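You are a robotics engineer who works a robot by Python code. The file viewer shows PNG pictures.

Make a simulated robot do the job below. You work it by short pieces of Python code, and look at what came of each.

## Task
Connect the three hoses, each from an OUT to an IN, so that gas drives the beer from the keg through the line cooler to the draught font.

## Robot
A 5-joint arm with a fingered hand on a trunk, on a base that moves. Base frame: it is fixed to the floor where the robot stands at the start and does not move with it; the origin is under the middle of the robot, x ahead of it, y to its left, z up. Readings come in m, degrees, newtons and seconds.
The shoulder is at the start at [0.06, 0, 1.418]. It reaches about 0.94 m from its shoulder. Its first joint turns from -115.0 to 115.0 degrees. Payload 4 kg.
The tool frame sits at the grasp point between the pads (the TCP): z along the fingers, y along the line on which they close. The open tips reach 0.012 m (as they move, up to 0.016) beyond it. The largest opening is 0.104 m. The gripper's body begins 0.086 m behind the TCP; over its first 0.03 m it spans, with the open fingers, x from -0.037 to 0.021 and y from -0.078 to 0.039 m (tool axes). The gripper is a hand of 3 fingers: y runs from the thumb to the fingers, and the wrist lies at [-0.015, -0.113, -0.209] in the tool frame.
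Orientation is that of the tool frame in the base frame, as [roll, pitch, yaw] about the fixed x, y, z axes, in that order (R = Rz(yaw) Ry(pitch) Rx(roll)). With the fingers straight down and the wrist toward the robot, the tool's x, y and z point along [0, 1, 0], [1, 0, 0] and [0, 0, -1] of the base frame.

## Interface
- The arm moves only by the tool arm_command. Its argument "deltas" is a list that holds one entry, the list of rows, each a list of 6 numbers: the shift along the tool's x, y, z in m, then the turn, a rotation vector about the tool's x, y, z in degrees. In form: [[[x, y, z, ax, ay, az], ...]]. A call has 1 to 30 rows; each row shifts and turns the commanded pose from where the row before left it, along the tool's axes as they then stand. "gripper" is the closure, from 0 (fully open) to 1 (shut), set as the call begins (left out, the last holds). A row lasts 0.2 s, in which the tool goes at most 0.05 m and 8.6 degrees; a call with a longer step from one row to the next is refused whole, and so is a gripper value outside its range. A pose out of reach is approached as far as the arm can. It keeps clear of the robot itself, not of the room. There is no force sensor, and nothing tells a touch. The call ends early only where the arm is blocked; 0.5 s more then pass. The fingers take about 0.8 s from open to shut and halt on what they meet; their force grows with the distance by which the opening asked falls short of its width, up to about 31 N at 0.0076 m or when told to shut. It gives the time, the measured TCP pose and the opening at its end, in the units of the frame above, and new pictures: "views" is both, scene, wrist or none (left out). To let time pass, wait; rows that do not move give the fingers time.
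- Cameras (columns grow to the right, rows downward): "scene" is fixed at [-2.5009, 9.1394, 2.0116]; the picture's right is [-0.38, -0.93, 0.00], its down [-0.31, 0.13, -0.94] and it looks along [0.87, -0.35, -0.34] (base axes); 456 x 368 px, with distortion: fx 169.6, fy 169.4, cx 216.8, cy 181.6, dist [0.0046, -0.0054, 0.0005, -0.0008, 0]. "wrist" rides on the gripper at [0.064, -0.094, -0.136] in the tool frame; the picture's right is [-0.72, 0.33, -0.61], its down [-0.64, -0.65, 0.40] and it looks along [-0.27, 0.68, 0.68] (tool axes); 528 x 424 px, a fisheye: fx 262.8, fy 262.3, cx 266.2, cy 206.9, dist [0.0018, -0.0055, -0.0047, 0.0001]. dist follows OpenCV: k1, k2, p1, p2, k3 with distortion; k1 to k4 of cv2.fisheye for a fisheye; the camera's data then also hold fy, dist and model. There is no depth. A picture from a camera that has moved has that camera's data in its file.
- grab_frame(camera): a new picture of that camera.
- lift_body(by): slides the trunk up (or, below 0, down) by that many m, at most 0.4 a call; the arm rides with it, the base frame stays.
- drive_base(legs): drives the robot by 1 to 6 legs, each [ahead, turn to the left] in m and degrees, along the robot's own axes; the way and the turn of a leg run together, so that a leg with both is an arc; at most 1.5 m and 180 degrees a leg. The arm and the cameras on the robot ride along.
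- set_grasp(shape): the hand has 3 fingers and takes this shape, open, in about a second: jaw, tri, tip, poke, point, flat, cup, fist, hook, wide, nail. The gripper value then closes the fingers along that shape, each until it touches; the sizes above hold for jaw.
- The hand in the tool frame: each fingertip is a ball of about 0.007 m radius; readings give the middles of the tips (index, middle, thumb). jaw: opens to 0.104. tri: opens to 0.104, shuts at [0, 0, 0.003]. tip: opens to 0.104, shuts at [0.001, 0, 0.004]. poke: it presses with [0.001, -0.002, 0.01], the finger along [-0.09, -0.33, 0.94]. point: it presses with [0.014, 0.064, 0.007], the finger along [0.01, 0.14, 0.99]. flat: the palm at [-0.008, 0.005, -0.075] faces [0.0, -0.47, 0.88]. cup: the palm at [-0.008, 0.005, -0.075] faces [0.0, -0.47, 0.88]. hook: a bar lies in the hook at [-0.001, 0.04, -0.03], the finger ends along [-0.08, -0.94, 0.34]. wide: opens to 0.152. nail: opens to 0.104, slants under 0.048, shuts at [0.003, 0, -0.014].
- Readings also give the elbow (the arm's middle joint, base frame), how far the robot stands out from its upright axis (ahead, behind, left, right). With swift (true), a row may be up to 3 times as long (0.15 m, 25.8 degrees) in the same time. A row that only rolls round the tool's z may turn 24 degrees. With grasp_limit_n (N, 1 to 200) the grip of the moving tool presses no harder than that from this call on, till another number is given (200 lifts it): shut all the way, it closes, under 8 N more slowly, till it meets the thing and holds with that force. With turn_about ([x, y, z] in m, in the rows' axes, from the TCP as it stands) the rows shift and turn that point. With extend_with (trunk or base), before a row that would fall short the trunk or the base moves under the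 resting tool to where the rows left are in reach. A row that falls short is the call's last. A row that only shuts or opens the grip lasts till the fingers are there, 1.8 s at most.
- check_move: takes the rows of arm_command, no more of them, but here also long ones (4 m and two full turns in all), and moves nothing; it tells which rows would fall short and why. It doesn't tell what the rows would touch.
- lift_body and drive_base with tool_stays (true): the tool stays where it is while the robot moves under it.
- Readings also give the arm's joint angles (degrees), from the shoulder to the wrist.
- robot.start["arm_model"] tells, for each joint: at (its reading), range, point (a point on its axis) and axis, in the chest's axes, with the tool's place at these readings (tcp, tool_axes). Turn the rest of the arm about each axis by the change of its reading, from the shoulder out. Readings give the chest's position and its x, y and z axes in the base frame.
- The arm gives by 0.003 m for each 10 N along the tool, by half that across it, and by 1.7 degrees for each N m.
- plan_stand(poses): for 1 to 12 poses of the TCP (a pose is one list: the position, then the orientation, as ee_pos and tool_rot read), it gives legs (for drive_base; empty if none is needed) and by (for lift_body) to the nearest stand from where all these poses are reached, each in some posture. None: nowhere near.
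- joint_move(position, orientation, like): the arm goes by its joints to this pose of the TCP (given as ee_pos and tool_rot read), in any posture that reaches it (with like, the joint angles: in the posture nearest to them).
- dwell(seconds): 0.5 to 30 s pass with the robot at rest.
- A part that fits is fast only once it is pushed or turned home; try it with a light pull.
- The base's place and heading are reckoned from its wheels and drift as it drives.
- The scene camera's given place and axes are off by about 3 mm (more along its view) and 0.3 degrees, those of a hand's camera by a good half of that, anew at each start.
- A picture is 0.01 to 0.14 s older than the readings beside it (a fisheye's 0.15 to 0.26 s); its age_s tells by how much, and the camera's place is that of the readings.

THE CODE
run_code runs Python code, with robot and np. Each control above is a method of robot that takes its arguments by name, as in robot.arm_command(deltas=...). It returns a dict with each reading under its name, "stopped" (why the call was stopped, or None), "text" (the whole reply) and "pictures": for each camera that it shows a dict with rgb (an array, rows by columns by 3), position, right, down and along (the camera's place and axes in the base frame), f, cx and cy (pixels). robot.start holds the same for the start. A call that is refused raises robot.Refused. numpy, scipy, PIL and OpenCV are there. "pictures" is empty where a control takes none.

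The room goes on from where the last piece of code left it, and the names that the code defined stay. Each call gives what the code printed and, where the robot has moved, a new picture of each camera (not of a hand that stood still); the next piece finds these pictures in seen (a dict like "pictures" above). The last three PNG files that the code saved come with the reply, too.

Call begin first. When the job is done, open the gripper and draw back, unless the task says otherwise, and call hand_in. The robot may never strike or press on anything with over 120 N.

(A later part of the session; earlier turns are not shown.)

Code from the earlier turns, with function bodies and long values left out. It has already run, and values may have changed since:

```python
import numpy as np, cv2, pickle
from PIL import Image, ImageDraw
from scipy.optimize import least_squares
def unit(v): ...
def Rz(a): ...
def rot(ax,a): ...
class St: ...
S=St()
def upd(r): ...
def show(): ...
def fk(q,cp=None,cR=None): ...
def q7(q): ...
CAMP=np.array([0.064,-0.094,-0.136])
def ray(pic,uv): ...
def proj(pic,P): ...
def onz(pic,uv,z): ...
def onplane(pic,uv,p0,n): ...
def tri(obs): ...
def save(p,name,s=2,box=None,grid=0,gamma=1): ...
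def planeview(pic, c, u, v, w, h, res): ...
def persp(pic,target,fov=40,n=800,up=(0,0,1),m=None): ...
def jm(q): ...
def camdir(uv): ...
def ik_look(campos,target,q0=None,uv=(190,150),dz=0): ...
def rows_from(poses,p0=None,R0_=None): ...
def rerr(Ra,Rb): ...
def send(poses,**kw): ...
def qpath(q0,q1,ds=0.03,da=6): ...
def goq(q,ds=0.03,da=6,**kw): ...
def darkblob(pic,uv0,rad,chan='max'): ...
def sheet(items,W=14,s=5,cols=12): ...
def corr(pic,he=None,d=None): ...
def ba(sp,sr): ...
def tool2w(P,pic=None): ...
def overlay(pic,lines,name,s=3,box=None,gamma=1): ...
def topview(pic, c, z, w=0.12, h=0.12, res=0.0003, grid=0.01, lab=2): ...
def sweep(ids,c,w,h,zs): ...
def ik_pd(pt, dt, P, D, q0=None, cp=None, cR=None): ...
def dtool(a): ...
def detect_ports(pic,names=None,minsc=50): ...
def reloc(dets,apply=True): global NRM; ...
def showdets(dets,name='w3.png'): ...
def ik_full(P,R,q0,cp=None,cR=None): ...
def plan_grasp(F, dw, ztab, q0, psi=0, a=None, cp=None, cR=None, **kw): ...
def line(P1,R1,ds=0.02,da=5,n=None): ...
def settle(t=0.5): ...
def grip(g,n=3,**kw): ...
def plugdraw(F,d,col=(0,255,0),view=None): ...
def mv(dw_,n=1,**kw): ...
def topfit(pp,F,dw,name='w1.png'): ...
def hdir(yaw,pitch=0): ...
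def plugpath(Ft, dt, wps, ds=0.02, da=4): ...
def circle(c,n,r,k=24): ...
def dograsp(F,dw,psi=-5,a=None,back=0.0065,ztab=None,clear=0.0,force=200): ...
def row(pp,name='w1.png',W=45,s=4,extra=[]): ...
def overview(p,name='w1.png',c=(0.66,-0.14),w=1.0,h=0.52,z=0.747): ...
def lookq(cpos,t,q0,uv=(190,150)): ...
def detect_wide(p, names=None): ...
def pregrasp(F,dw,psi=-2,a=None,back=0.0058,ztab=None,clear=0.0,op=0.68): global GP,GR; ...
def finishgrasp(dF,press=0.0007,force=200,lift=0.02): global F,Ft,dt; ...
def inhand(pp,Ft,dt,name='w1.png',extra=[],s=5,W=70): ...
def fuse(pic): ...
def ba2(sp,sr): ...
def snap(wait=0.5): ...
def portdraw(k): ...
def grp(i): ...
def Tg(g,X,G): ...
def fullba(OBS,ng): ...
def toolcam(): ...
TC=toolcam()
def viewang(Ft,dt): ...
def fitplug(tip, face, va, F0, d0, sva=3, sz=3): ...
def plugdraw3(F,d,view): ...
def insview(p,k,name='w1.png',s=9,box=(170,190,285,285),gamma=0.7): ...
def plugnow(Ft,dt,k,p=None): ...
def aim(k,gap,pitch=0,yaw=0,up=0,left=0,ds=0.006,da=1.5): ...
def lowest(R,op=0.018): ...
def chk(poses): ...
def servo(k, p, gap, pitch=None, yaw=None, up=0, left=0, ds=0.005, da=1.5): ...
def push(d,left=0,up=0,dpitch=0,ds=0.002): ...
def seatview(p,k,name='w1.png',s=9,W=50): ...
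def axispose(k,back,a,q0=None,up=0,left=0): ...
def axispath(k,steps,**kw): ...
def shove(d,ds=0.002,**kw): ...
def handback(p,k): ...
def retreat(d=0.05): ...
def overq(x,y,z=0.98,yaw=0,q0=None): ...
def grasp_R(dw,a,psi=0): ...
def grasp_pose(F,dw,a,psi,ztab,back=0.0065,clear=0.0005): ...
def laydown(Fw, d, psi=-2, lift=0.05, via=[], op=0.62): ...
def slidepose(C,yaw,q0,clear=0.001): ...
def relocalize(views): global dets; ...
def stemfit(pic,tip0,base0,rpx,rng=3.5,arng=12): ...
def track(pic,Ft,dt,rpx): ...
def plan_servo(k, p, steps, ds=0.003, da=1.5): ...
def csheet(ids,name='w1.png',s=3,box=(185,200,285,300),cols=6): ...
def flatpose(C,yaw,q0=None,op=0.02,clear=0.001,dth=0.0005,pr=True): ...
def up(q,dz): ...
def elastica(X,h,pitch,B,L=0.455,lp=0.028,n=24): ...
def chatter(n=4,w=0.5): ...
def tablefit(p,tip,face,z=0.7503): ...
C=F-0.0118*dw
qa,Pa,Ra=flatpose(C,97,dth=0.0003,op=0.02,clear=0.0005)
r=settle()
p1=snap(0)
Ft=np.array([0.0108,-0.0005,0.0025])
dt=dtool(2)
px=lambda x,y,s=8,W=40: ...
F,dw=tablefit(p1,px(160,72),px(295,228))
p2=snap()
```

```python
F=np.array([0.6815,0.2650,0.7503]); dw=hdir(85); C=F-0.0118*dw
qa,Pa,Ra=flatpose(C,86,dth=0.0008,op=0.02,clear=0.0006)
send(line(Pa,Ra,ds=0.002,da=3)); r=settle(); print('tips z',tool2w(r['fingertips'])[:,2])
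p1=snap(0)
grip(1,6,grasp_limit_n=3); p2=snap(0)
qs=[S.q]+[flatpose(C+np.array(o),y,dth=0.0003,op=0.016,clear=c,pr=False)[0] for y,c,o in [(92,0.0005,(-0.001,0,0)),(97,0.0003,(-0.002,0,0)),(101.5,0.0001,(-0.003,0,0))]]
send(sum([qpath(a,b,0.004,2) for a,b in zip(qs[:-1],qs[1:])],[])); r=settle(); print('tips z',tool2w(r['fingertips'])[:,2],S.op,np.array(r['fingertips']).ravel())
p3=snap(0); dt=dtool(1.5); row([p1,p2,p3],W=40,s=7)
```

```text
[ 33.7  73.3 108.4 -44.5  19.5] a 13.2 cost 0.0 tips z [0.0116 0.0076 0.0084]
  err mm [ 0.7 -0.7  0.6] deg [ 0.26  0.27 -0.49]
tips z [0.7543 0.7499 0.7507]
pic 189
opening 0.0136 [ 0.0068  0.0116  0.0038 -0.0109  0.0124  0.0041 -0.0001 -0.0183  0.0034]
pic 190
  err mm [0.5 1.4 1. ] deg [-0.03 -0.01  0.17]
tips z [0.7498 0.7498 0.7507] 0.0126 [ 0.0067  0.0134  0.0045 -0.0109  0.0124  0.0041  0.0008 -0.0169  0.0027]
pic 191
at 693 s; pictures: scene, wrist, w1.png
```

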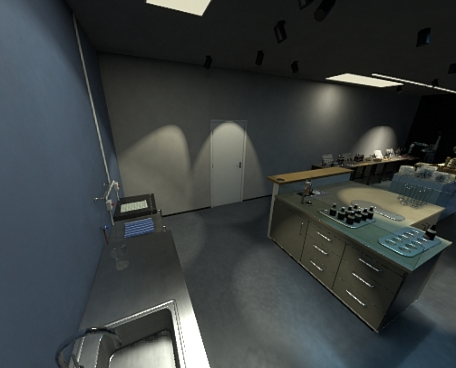

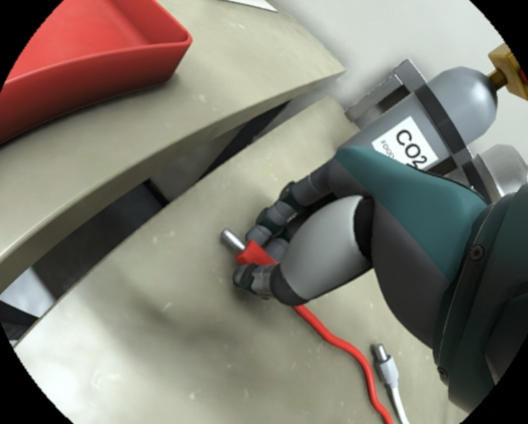

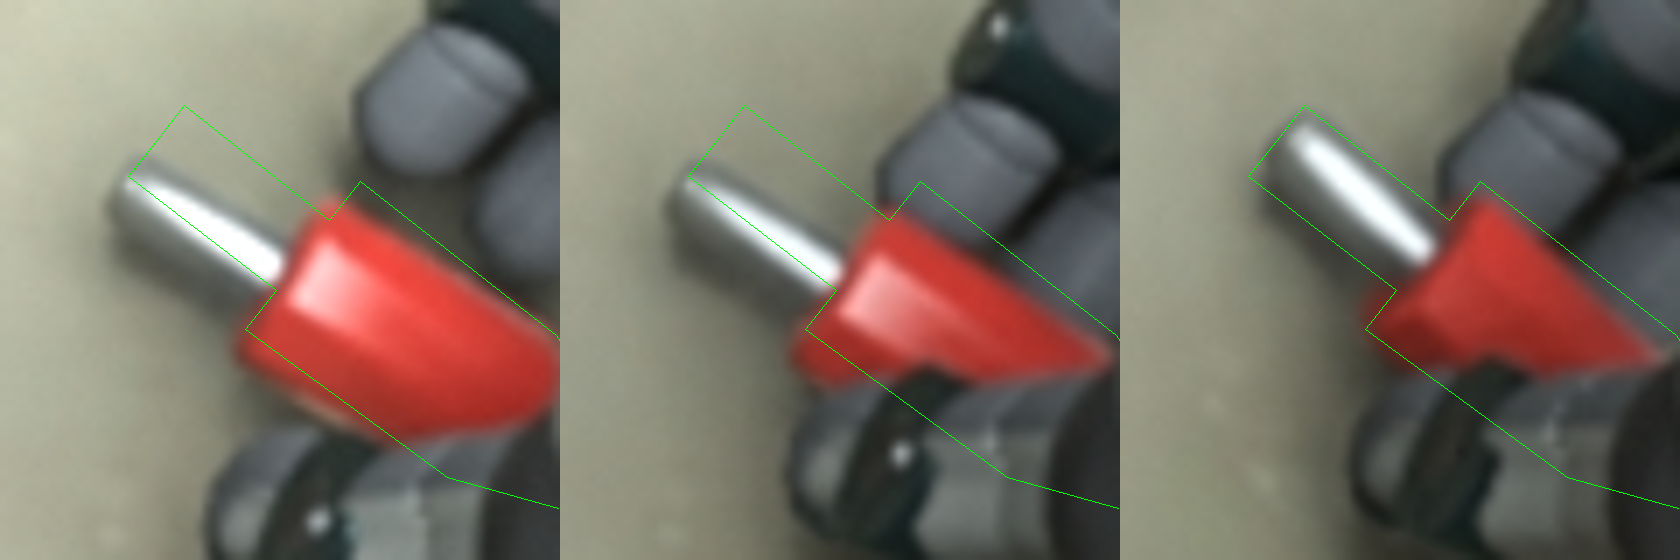

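```python
mv([0,0,-0.001],1); r=settle(); print('tips z',tool2w(r['fingertips'])[:,2])
grip(1,4,grasp_limit_n=14); p1=snap(0)
mv([0,0,0.02],2); p2=snap(0.5); print(S.op,np.array(S.r['fingertips']).ravel())
s=chatter(5,1.0); print('mean std %.2f, 98%% %.2f'%(s.mean(),np.percentile(s,98)))
p3=snap(0); print(S.op,np.array(S.r['fingertips']).ravel())
row([p1,p2,p3],W=40,s=7)
```

```text
tips z [0.7497 0.7497 0.7504]
opening 0.0115 [ 0.0079  0.0114  0.0042 -0.0109  0.011   0.0039  0.0002 -0.0158  0.0029]
pic 192
pic 193
0.0112 [ 0.0079  0.0114  0.0042 -0.011   0.0112  0.0047  0.0002 -0.0158  0.0029]
mean std 2.42, 98% 22.53
pic 194
0.0122 [ 0.0079  0.0114  0.0042 -0.0106  0.0102  0.0036  0.0002 -0.0167  0.0032]
at 704 s; pictures: scene, wrist, w1.png
```

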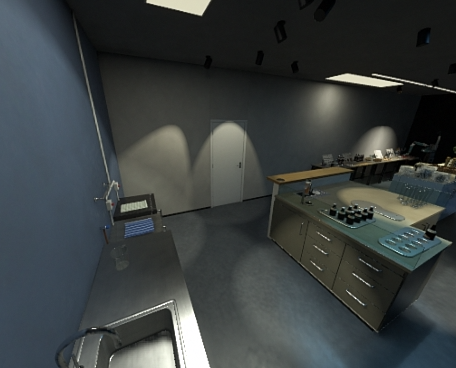

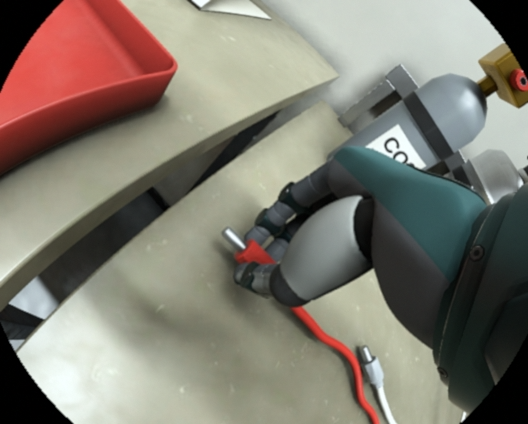

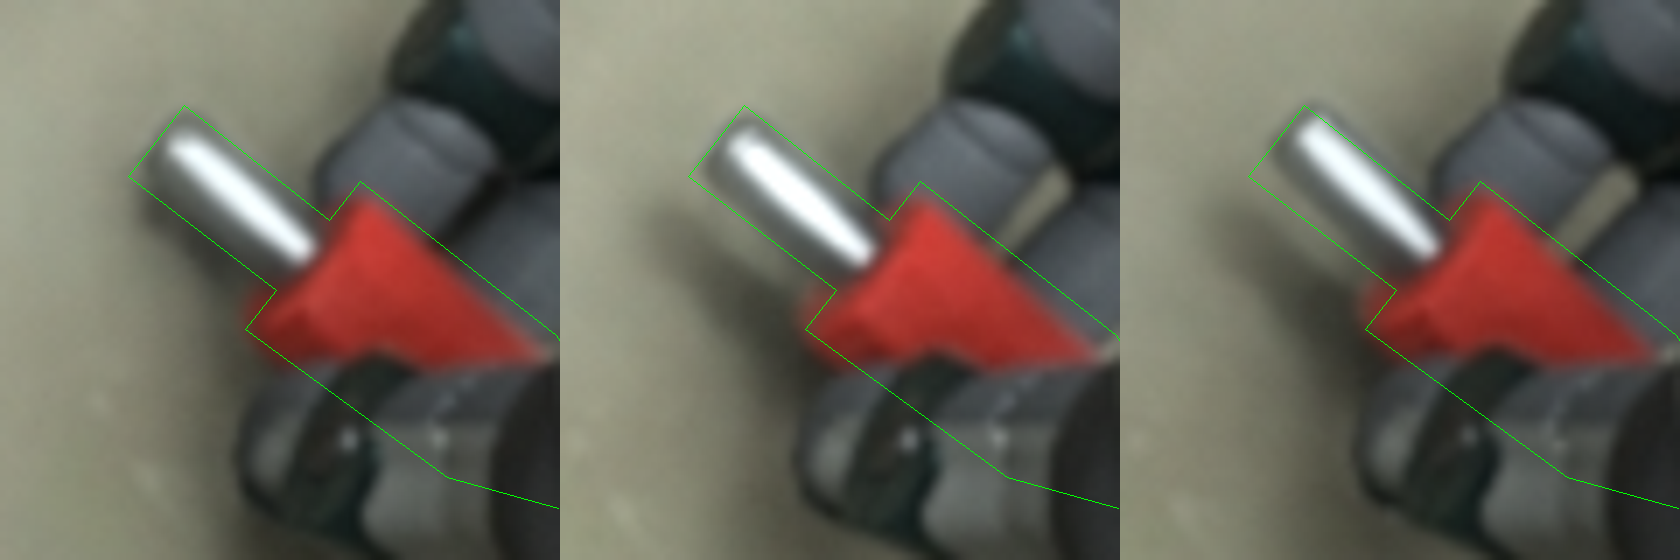

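```python
Ft=np.array([0.0105,-0.0015,0.002]); dt=unit([1,0,-0.02])
W=[((0.68,0.265,0.85),90,22),((0.665,0.26,1.00),82,45),((0.66,0.245,1.15),65,60),((0.66,0.22,1.26),30,66),((0.655,0.19,1.315),0,66),
   ((0.65,0.17,1.29),0,66),((0.645,0.10,1.22),-5,64),((0.73,0.07,1.13),-3,55),((0.80,0.056,1.03),1,38)]
q=S.q; QS=[q]
for Fw,y,pt in W:
    q,c=ik_pd(Ft,dt,np.array(Fw),hdir(y,pt),q); QS.append(q); p,R=fk(q); print(q.round(1),round(c,4),'cam',(p+R@CAMP).round(3),'wrist',(p+R@[-0.015,-0.113,-0.209]).round(3))
print(chk([fk(q) for q in QS[1:]]))
```

```text
[ 33.8  66.9 122.3 -71.   23.9] 0.0 cam [0.542 0.283 0.955] wrist [0.495 0.188 0.983]
[ 34.8  48.1 139.8 -79.1  47.2] 0.0 cam [0.52  0.263 1.096] wrist [0.456 0.176 1.082]
[ 36.2  16.5 146.5 -52.3  64.5] 1.719 cam [0.538 0.243 1.257] wrist [0.463 0.17  1.226]
[ 39.   -7.8 146.5 -24.9  79.7] 0.4129 cam [0.534 0.207 1.378] wrist [0.446 0.155 1.34 ]
[ 42.1 -17.5 144.6 -12.3  90.6] 0.0153 cam [0.528 0.173 1.433] wrist [0.433 0.14  1.391]
[ 44.6 -15.6 146.5 -14.9  89.4] 0.5844 cam [0.528 0.16  1.413] wrist [0.431 0.13  1.373]
[ 53.5  -5.9 146.5 -18.9  87. ] 2.6566 cam [0.552 0.108 1.36 ] wrist [0.448 0.09  1.331]
[ 55.6  18.2 135.3 -27.9  85.1] 0.0 cam [0.628 0.084 1.271] wrist [0.522 0.067 1.249]
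[ 55.8  36.9 111.8  -6.3  80.2] 0.0 cam [0.743 0.067 1.194] wrist [0.636 0.044 1.205]
would fall short: row 4, 5, 6, 7 (row 4: joint 3 at its end (1 is at the shoulder); short by 0.105 m and 15.0 degrees; another posture of the arm reaches the last pose; with extend_with the robot looks for a place from which the rows are in reach)
False
at 708 s; pictures: scene, wrist
```

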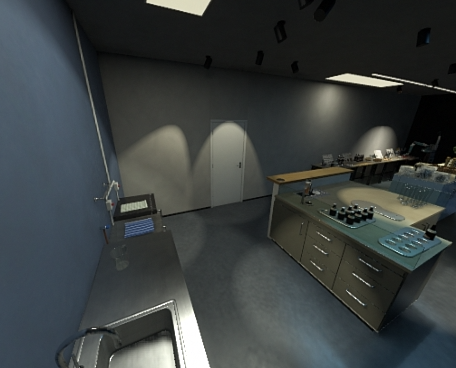

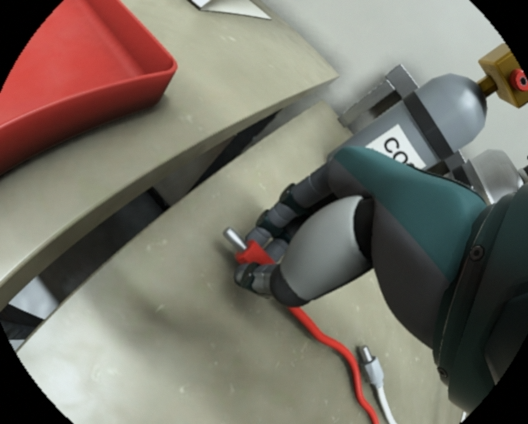

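```python
W=[((0.685,0.265,0.85),90,22),((0.69,0.265,1.00),80,42),((0.695,0.26,1.15),55,56),((0.695,0.24,1.26),25,62),((0.69,0.205,1.315),0,64),
   ((0.688,0.195,1.29),0,64),((0.695,0.125,1.225),-5,62),((0.745,0.08,1.13),-5,54),((0.80,0.056,1.03),0,38)]
q=S.q; QS=[q]
for Fw,y,pt in W:
    q,c=ik_pd(Ft,dt,np.array(Fw),hdir(y,pt),q); QS.append(q); p,R=fk(q); print(q.round(1),round(c,4))
print(chk([fk(q) for q in QS[1:]]))
```

```text
[ 33.9  66.9 121.5 -70.5  23.9] 0.0
[ 34.7  45.  135.9 -68.4  45.2] 0.0
[ 35.4  15.2 141.2 -39.9  65.9] 0.0
[ 37.2  -3.  138.7 -17.9  81.4] 0.0
[ 40.6 -11.  137.8  -9.9  91.3] 0.0
[ 41.7  -8.8 140.4 -14.8  90.8] 0.0
[ 49.8   0.3 143.  -24.4  89.5] 0.0
[ 54.2  19.4 132.3 -24.9  87. ] 0.0
[ 55.8  36.9 111.8  -6.3  81. ] 0.0
every row is in reach
True
at 708 s; pictures: scene, wrist
```

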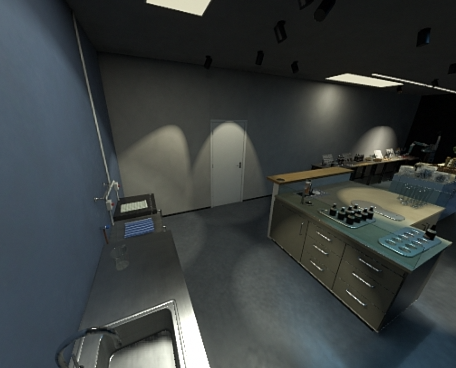

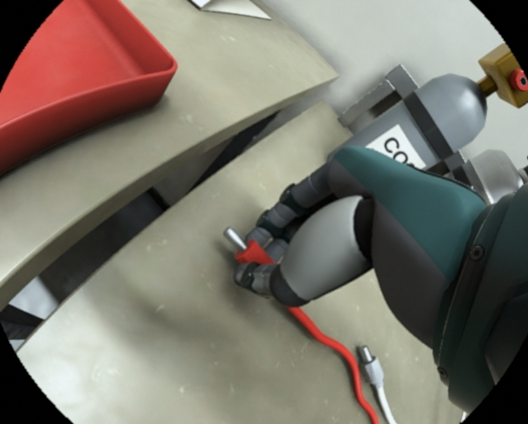

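```python
def goqs(qs,ds=0.03,da=5,**kw): return send(sum([qpath(a,b,ds,da) for a,b in zip(qs[:-1],qs[1:])],[]),**kw)
upd(robot.arm_command(deltas=[[[0]*6]*2],gripper=1,grasp_limit_n=17)); p0=snap(0)
pp=[p0]
for a,b in ((0,3),(2,4),(3,6)):
    goqs([S.q]+QS[a+1:b]); pp.append(snap(0)); print(S.op,np.array(S.r['fingertips']).ravel())
    if S.op<0.004: break
row(pp,W=40,s=5)
Image.fromarray(np.hstack([np.array(save(p,None,1)) for p in pp[1:]])).save('w2.png')
```

```text
pic 195
  err mm [ 0.4  0.3 -0.2] deg [-0.15 -0.    0.26]
pic 196
0.011 [ 0.0069  0.0106  0.0041 -0.0122  0.0105  0.004   0.0012 -0.0159  0.0026]
  err mm [-0.3  0.6  1.9] deg [0.01 0.11 0.02]
pic 197
0.011 [ 0.0069  0.0106  0.0041 -0.0122  0.0105  0.004   0.0012 -0.0159  0.0026]
  err mm [-1.2 -0.1 -2.6] deg [-0.   -0.39  0.01]
pic 198
0.011 [ 0.0069  0.0106  0.0041 -0.0122  0.0105  0.004  -0.0002 -0.0163  0.0031]
at 716 s; pictures: scene, wrist, w1.png, w2.png
```

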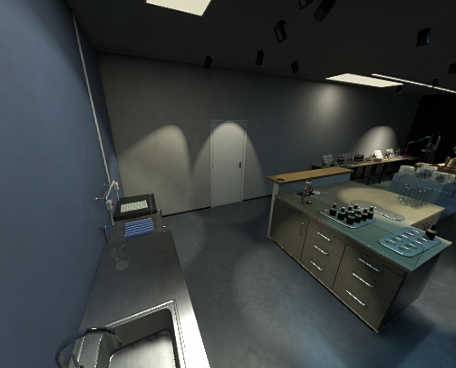

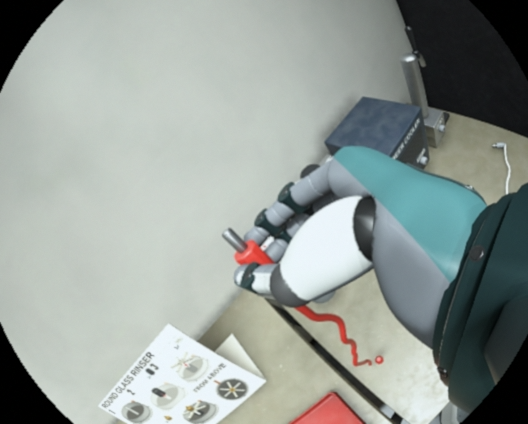

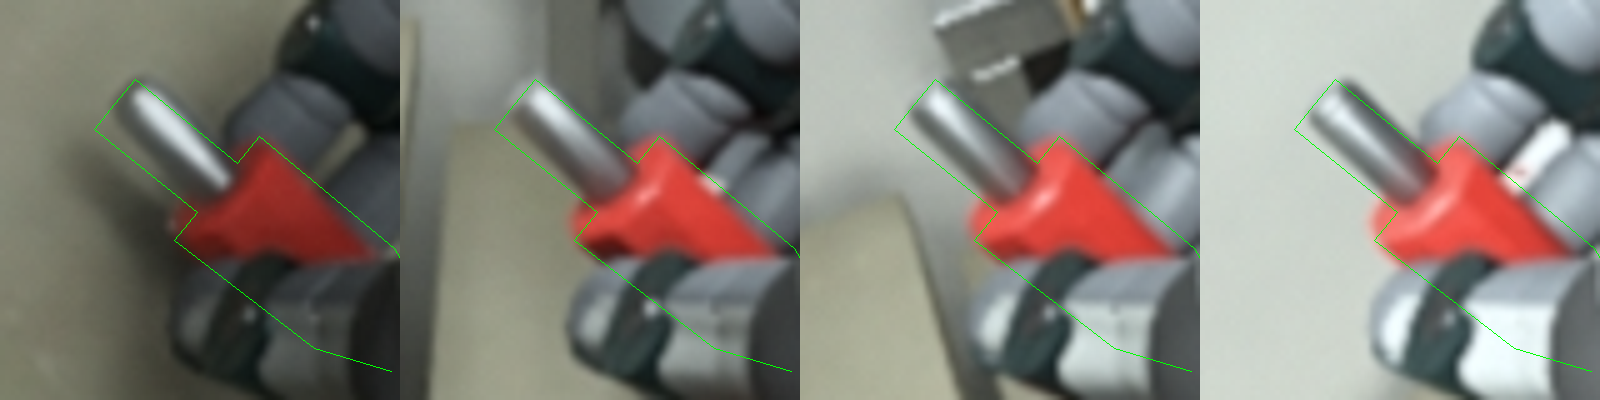

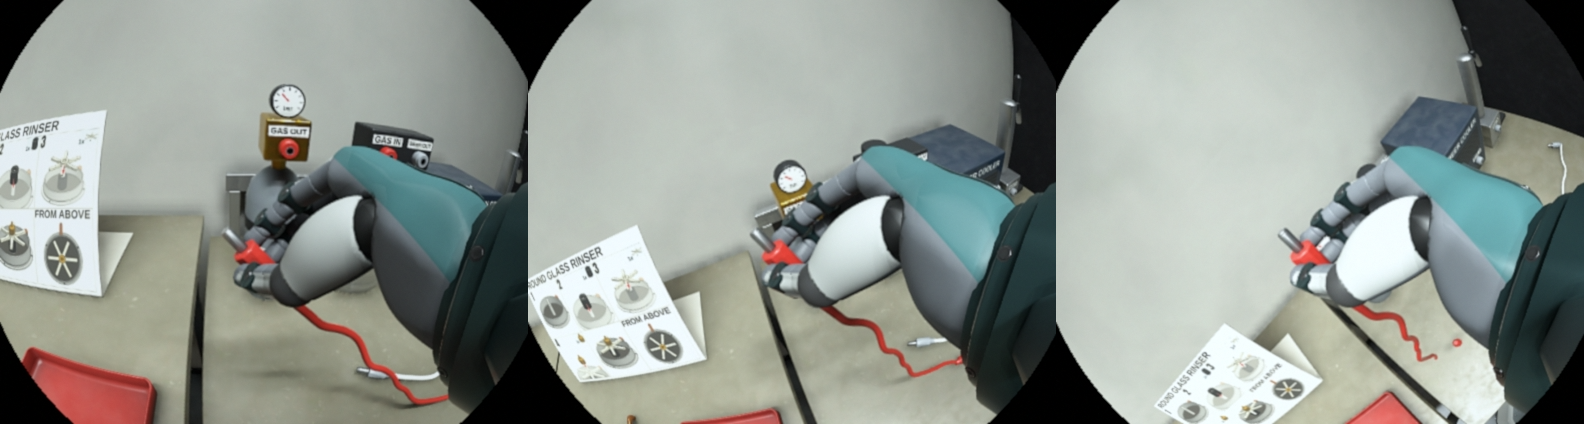

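```python
p=snap(0)
Image.fromarray(np.hstack([np.array(save(x,None,6,(320,300,440,400))) for x in (pp[3],p)])).save('w1.png')
print(S.op,np.array(S.r['fingertips']).ravel())
print(onz(pp[3],np.array([380,359.]),0.77),onz(pp[3],np.array([371,363.]),0.83))
```

```text
pic 199
0.011 [ 0.0069  0.0106  0.0041 -0.0122  0.0105  0.004  -0.0002 -0.0163  0.0031]
[0.6502 0.243  0.77  ] [0.6516 0.2571 0.83  ]
at 720 s; pictures: w1.png
```

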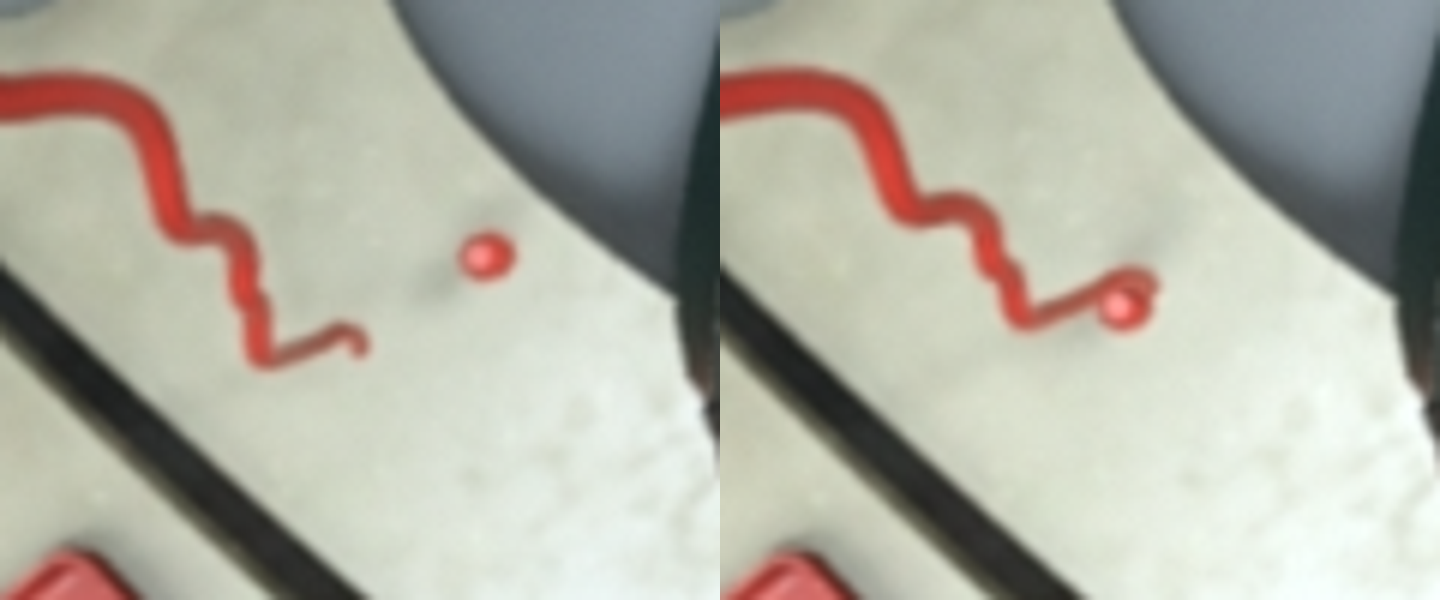

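```python
Ft=np.array([0.0105,-0.0025,0.0015]); dt=unit([1,0,-0.08])
im=overlay(TC|{'rgb':p['rgb']},plugdraw3(Ft,dt,TC['position']),None,14,(212,218,276,272),0.8)
d=ImageDraw.Draw(im)
for x in range(215,276,5): d.line([((x-212+.5)*14,0),((x-212+.5)*14,8)],fill=(0,0,255)); d.text(((x-212+.5)*14-8,10),str(x),fill=(0,0,255))
for y in range(220,272,5): d.line([(0,(y-218+.5)*14),(8,(y-218+.5)*14)],fill=(0,0,255)); d.text((10,(y-218+.5)*14-5),str(y),fill=(0,0,255))
im.save('w1.png'); print(proj(TC,Ft+0.018*dt),proj(TC,Ft),viewang(Ft,dt))
```

```text
[223.1756 232.7887] [242.8642 250.1735] 21.47863292852914
at 720 s; pictures: w1.png
```

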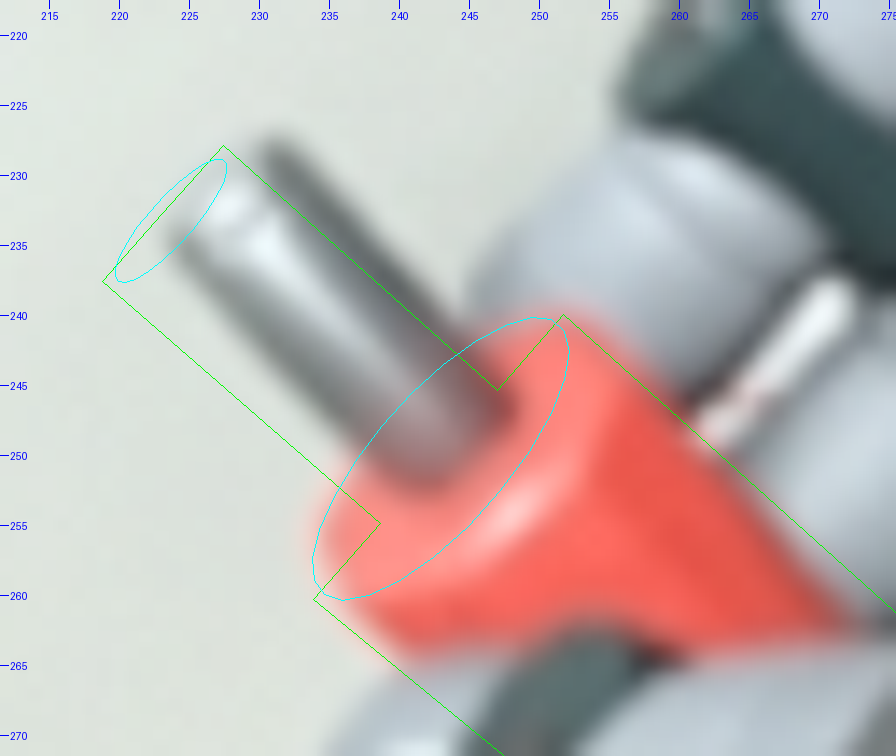

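```python
Ft,dt=fitplug(np.array([226.8,231.0]),np.array([243.6,248.8]),29,np.array([0.0105,-0.0025,0.0022]),unit([1,0,0]))
track(p,Ft,dt,4.9)
W=[((0.675,0.17,1.305),0,62),((0.67,0.12,1.25),0,61),((0.685,0.065,1.19),0,60),((0.75,0.06,1.11),0,55),((0.80,0.056,1.025),0,42)]
q=S.q; QS=[q]
for Fw,y,pt in W:
    q,c=ik_pd(Ft,dt,np.array(Fw),hdir(y,pt),q); QS.append(q); print(q.round(1),round(c,4)); assert c<0.05
assert chk([fk(q) for q in QS[1:]])
goqs(QS[:2],ds=0.01); pa=snap(1.0)
goqs([S.q]+QS[2:4],ds=0.015); pb=snap(0)
goqs([S.q]+QS[4:],ds=0.02); pc=snap(0); print(S.op,np.array(S.r['fingertips']).ravel())
for x in (pa,pb,pc): track(x,Ft,dt,4.9)
row([pa,pb,pc],W=40,s=6)
Image.fromarray(np.hstack([np.array(save(x,None,1)) for x in (pa,pb,pc)])).save('w2.png')
```

```text
F [10.8058 -2.2578  0.0059] rot y,z [13.9 -1.3] view angle 29.7 res [-0.3 -0.4  0.6  0.4  0.2  0.3 -0.4  0.9 -0.5]
track: dang 0 off 0.0 score 2.76 -> dy 0.0 mm, rot y 0.0 z 0.0
[ 45.  -13.  132.2  10.6  82.7] 0.0
[ 51.1  -8.9 137.6   2.   79.7] 0.0
[ 57.4   1.8 137.8  -8.3  76.4] 0.0
[ 56.5  21.2 125.1 -10.   76. ] 0.0
[ 56.   38.  106.1   5.3  74.4] 0.0
every row is in reach
  err mm [-0.6 -1.5  0.9] deg [ 0.03  0.05 -0.1 ]
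pic 200
  err mm [-1.   0.1  0.8] deg [-0.07 -0.1   0.06]
pic 201
  err mm [ 0.7  1.2 -0.1] deg [ 0.09  0.07 -0.11]
pic 202
0.0108 [ 0.0061  0.0107  0.0043 -0.011   0.0114  0.0042  0.0016 -0.0161  0.0029]
track: dang 2 off 1.0 score 0.43 -> dy 0.1 mm, rot y 2.9 z -0.2
track: dang -2 off -3.5 score 0.63 -> dy -2.0 mm, rot y -3.4 z 0.2
track: dang 2 off -3.5 score 0.36 -> dy -3.3 mm, rot y 2.2 z -0.1
at 733 s; pictures: scene, wrist, w1.png, w2.png
```

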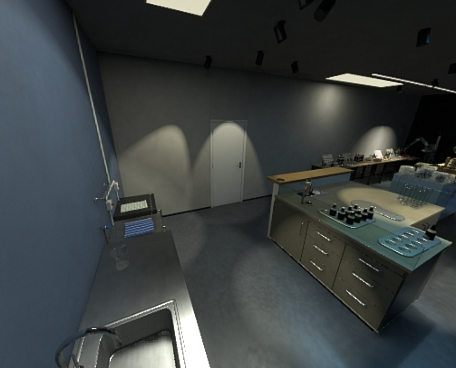

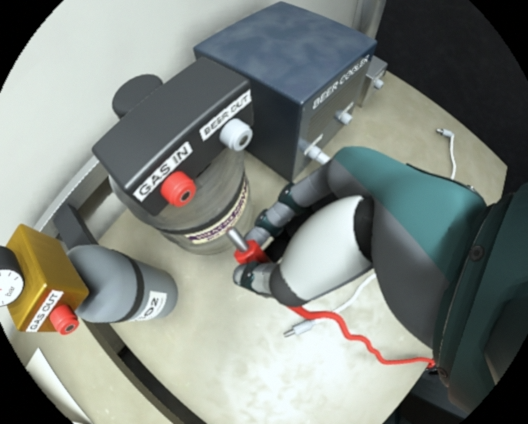

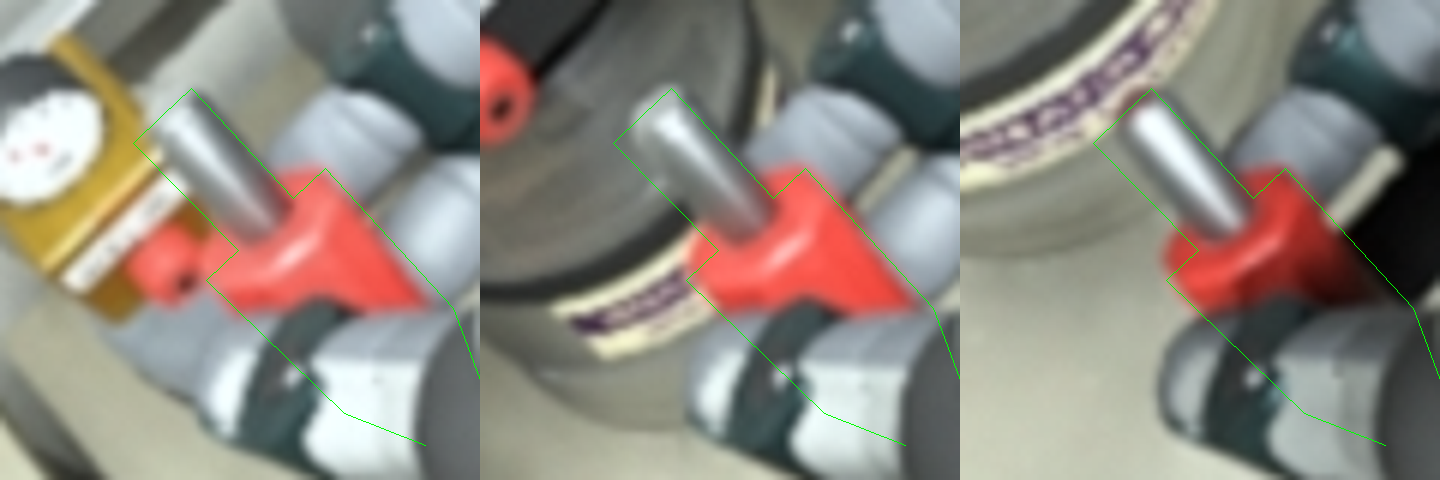

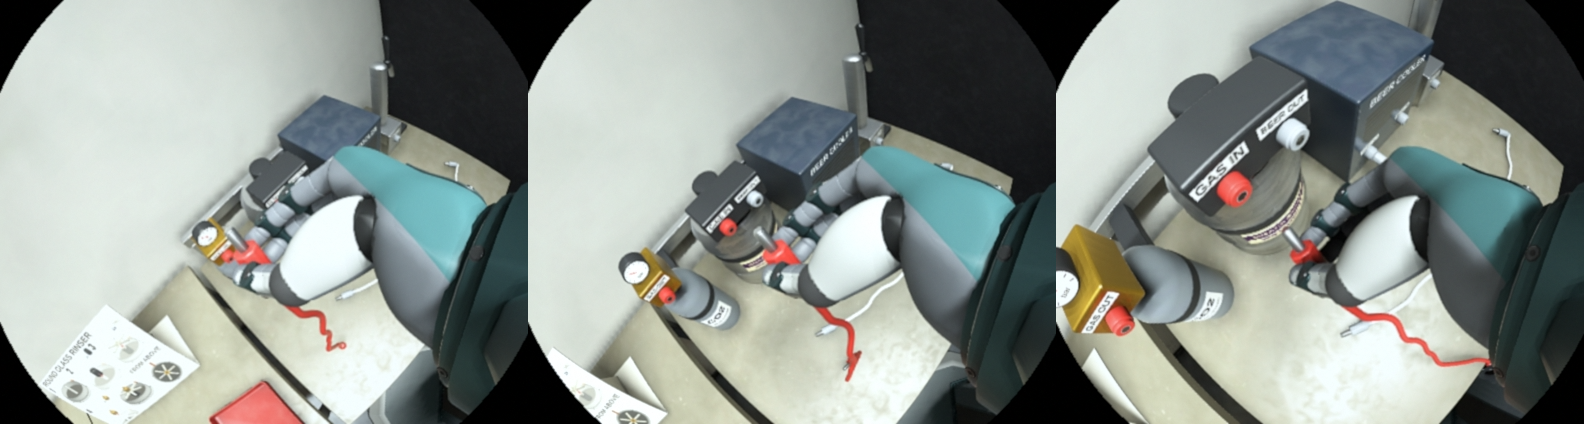

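```python
def zoom(p,L=[],s=12,box=(208,212,272,272),g=0.8):
    im=overlay(TC|{'rgb':p['rgb']},L,None,s,box,g); d=ImageDraw.Draw(im)
    for x in range(box[0]+2,box[2],5): d.line([((x-box[0]+.5)*s,0),((x-box[0]+.5)*s,8)],fill=(0,0,255)); d.text(((x-box[0]+.5)*s-8,10),str(x),fill=(0,0,255))
    for y in range(box[1]+3,box[3],5): d.line([(0,(y-box[1]+.5)*s),(8,(y-box[1]+.5)*s)],fill=(0,0,255)); d.text((10,(y-box[1]+.5)*s-5),str(y),fill=(0,0,255))
    return np.array(im)
p=snap(0)
Ft2=np.array([0.0106,-0.0022,-0.001]); dt2=unit(rot([0,1,0],6)@dt)
Image.fromarray(np.hstack([zoom(pc),zoom(p,plugdraw3(Ft2,dt2,TC['position']))])).save('w1.png'); print(proj(TC,Ft2+0.018*dt2),proj(TC,Ft2),viewang(Ft2,dt2),S.op)
```

```text
pic 203
[229.8776 230.0309] [245.0059 248.6778] 34.52826607105403 0.0108
at 734 s; pictures: w1.png
```

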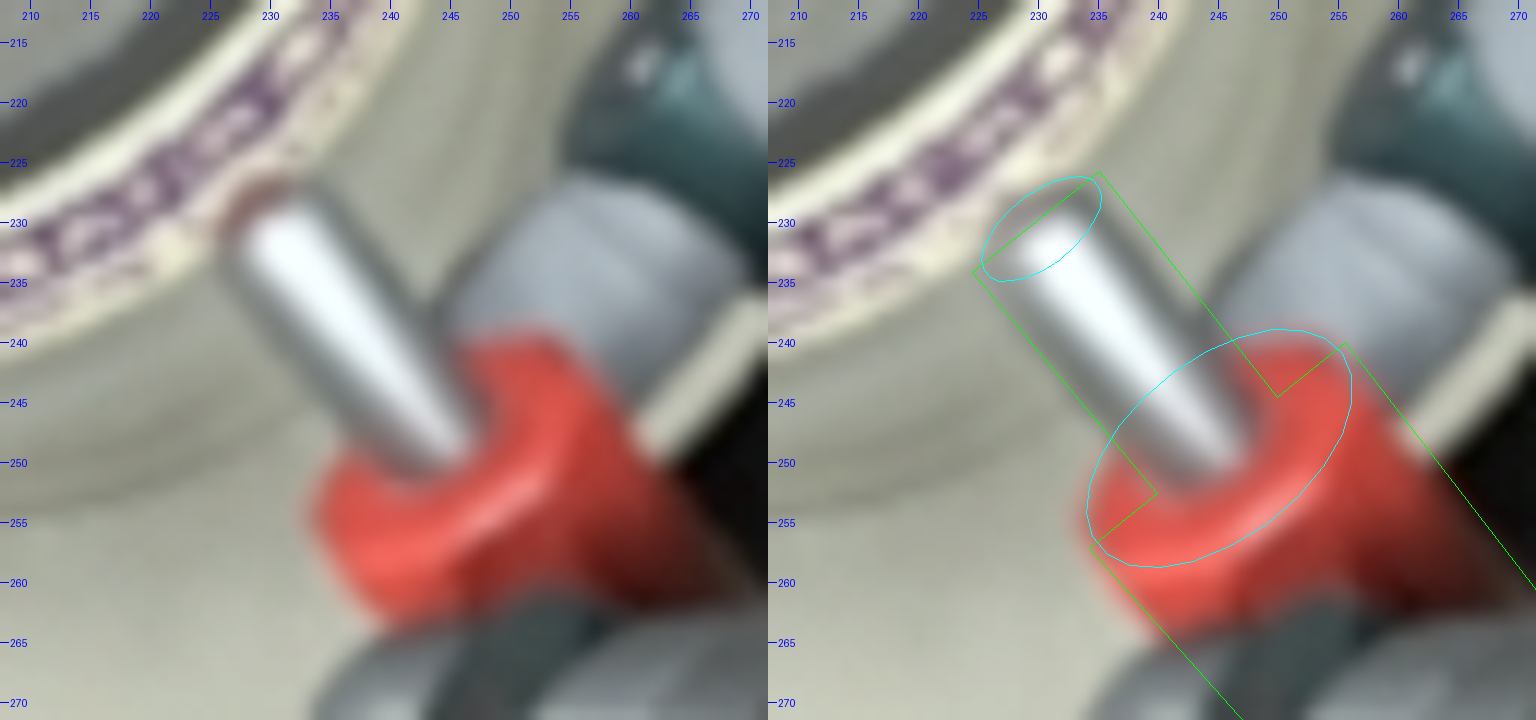

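```python
def fitplug2(tip,face,va,ymid,z0=0.0028,sz0=0.001,sva=3):
    def un(x): return x[:3],unit(rot([0,0,1],x[4])@rot([0,1,0],x[3])@np.array([1.,0,0]))
    def res(x):
        F,d=un(x); piv=F+d*(0.001-F[0])/d[0]
        return np.r_[(proj(TC,F+0.018*d)-tip)/0.4,(proj(TC,F)-face)/0.4,(viewang(F,d)-va)/sva if va is not None else 0,(piv[2]-z0)/sz0,x[4]/3,(piv[1]-ymid)/0.0008]
    s=least_squares(res,np.r_[0.011,-0.002,0.001,10,0],x_scale=[1e-3]*3+[1,1]); F,d=un(s.x)
    print('F',(F*1000).round(1),'rot y,z',s.x[3:].round(1),'view',round(viewang(F,d),1),'res',s.fun.round(1)); return F,d
def pivot(Ft,dt,ang):
    piv=Ft+dt*(0.0-Ft[0])/dt[0]; Rr=rot([0,1,0],ang); return piv+Rr@(Ft-piv),Rr@dt
Ft,dt=fitplug2(np.array([230.2,230.8]),np.array([244.7,249.0]),35,-0.0023)
Ft,dt=pivot(Ft,dt,2.5); K='kegin'
poses=plan_servo(K,p,[(0.018,32,0),(0.006,24,0,0,-0.001)],ds=0.012,da=4)
print(len(poses)); send(poses); p1=snap(0); print(S.op,np.array(S.r['fingertips']).ravel()); plugnow(Ft,dt,K,p1)
def portt(p,k): return [((np.array(P_).reshape(-1,3)-p['tp'])@p['tR'],c) for P_,c in portdraw(k)]
Image.fromarray(np.hstack([zoom(p1,[],10,(198,202,272,272),0.6),zoom(p1,plugdraw3(Ft,dt,TC['position'])+portt(p1,K),10,(198,202,272,272),0.6)])).save('w1.png'); print(proj(TC,Ft+0.018*dt),proj(TC,Ft),viewang(Ft,dt))
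```

```text
F [10.5 -2.5 -0.8] rot y,z [21.4 -1.8] view 36.0 res [-0.2 -0.4  0.2  0.5  0.3  0.1 -0.6  0.1]
7
  err mm [ 0.7 -0.8 -0.5] deg [ 0.01 -0.02 -0.18]
pic 204
0.0108 [ 0.0061  0.0107  0.0043 -0.011   0.0114  0.0042  0.0005 -0.0158  0.0027]
tip rel port mm: along -5.2 left -1.0 up -1.2  yaw -0.2 pitch 23.9
[231.7129 230.4865] [245.3724 249.1631] 37.96911382428985
at 736 s; pictures: scene, wrist, w1.png
```

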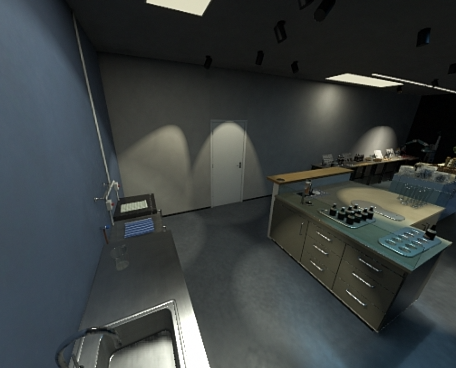

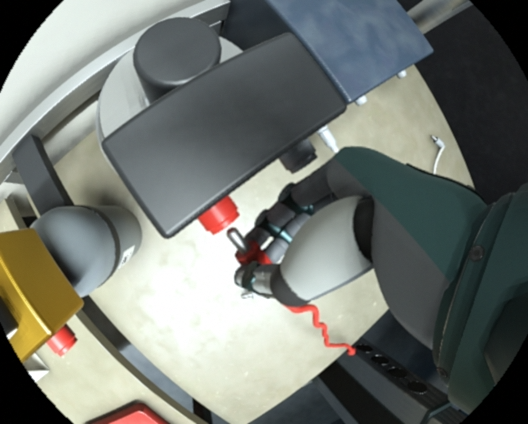

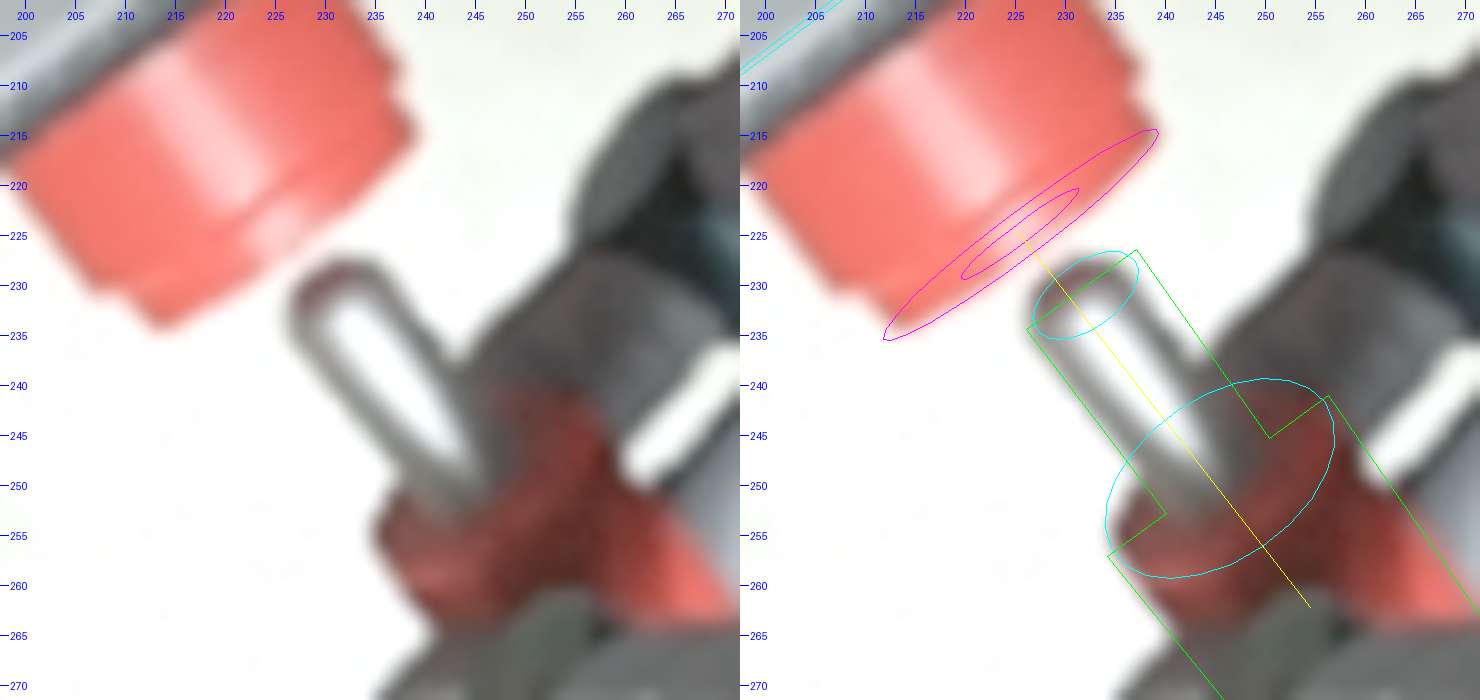

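```python
Ft,dt=fitplug2(np.array([231.3,231.2]),np.array([245.2,249.5]),None,-0.0023); Ft,dt=pivot(Ft,dt,1.2)
poses=plan_servo(K,p1,[(0.001,20,0,0,-0.0008),(-0.0025,15,0,0,0.0),(-0.005,9,0,0,0.0003)],ds=0.003,da=3)
print(len(poses)); send(poses); p2=snap(0.2); print(S.op,np.array(S.r['fingertips']).ravel()); plugnow(Ft,dt,K,p2)
def dual(p,k): Image.fromarray(np.hstack([zoom(p,[],10,(203,207,277,277),0.6),zoom(p,plugdraw3(Ft,dt,TC['position'])+portt(p,k),10,(203,207,277,277),0.6)])).save('w1.png'); print(proj(TC,Ft+0.018*dt),proj(TC,Ft),viewang(Ft,dt))
dual(p2,K)
```

```text
F [10.1 -2.6 -1. ] rot y,z [23.2 -2. ] view 37.6 res [-0.1 -0.3  0.1  0.3  0.   0.2 -0.7 -0. ]
7
  err mm [-1.4  3.3  1.9] deg [-0.81 -1.45 -2.77]
Traceback (most recent call last):
  File "code137", line 4, in <module>
    print(len(poses)); send(poses); p2=snap(0.2); print(S.op,np.array(S.r['fingertips']).ravel()); plugnow(Ft,dt,K,p2)
                                       ~~~~^^^^^
  File "code44", line 18, in snap
    if wait: upd(robot.dwell(seconds=wait))
                 ~~~~~~~~~~~^^^^^^^^^^^^^^
Refused: 0.2 is not a number from 0.5 to 30
at 741 s; pictures: scene, wrist
```

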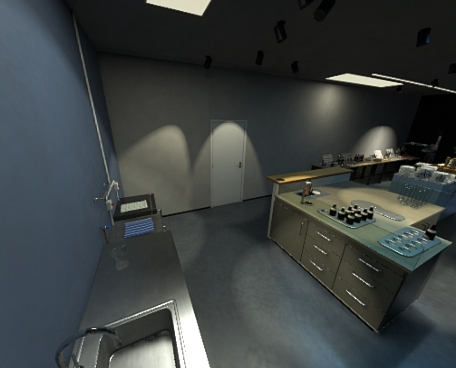

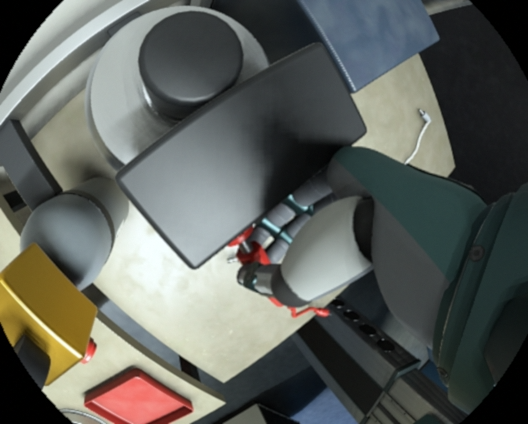

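```python
p2=snap(0); print(S.op,np.array(S.r['fingertips']).ravel(),S.r.get('stopped')); plugnow(Ft,dt,K,p2); show()
def dual(p,k): Image.fromarray(np.hstack([zoom(p,[],10,(203,207,277,277),0.6),zoom(p,plugdraw3(Ft,dt,TC['position'])+portt(p,k),10,(203,207,277,277),0.6)])).save('w1.png'); print(proj(TC,Ft+0.018*dt),proj(TC,Ft),viewang(Ft,dt))
dual(p2,K); save(p2,'w2.png',4,(200,110,400,330),gamma=0.6); print(p2['tR'].T.round(3),p2['tp'])
```

```text
pic 205
0.0106 [ 0.007   0.0119  0.0039 -0.011   0.0114  0.0042 -0.0004 -0.0143  0.0015] None
tip rel port mm: along 5.9 left 1.3 up 2.4  yaw -2.9 pitch 10.7
t 740.9 p [0.8382 0.0555 1.0192] rpy [-139.0, 9.3, 13.4] q [55.  78.6 21.2 90.6 67.1] op 0.0106 base [ 0.1506  0.0869 45.1   ] chest [0.1452 0.0853 1.2399]
[232.0406 231.0324] [245.5261 249.6117] 38.56920797056223
[[ 0.962  0.221 -0.157]
 [ 0.07  -0.761 -0.645]
 [-0.262  0.609 -0.748]] [0.84   0.055  1.0193]
at 742 s; pictures: w1.png, w2.png
```

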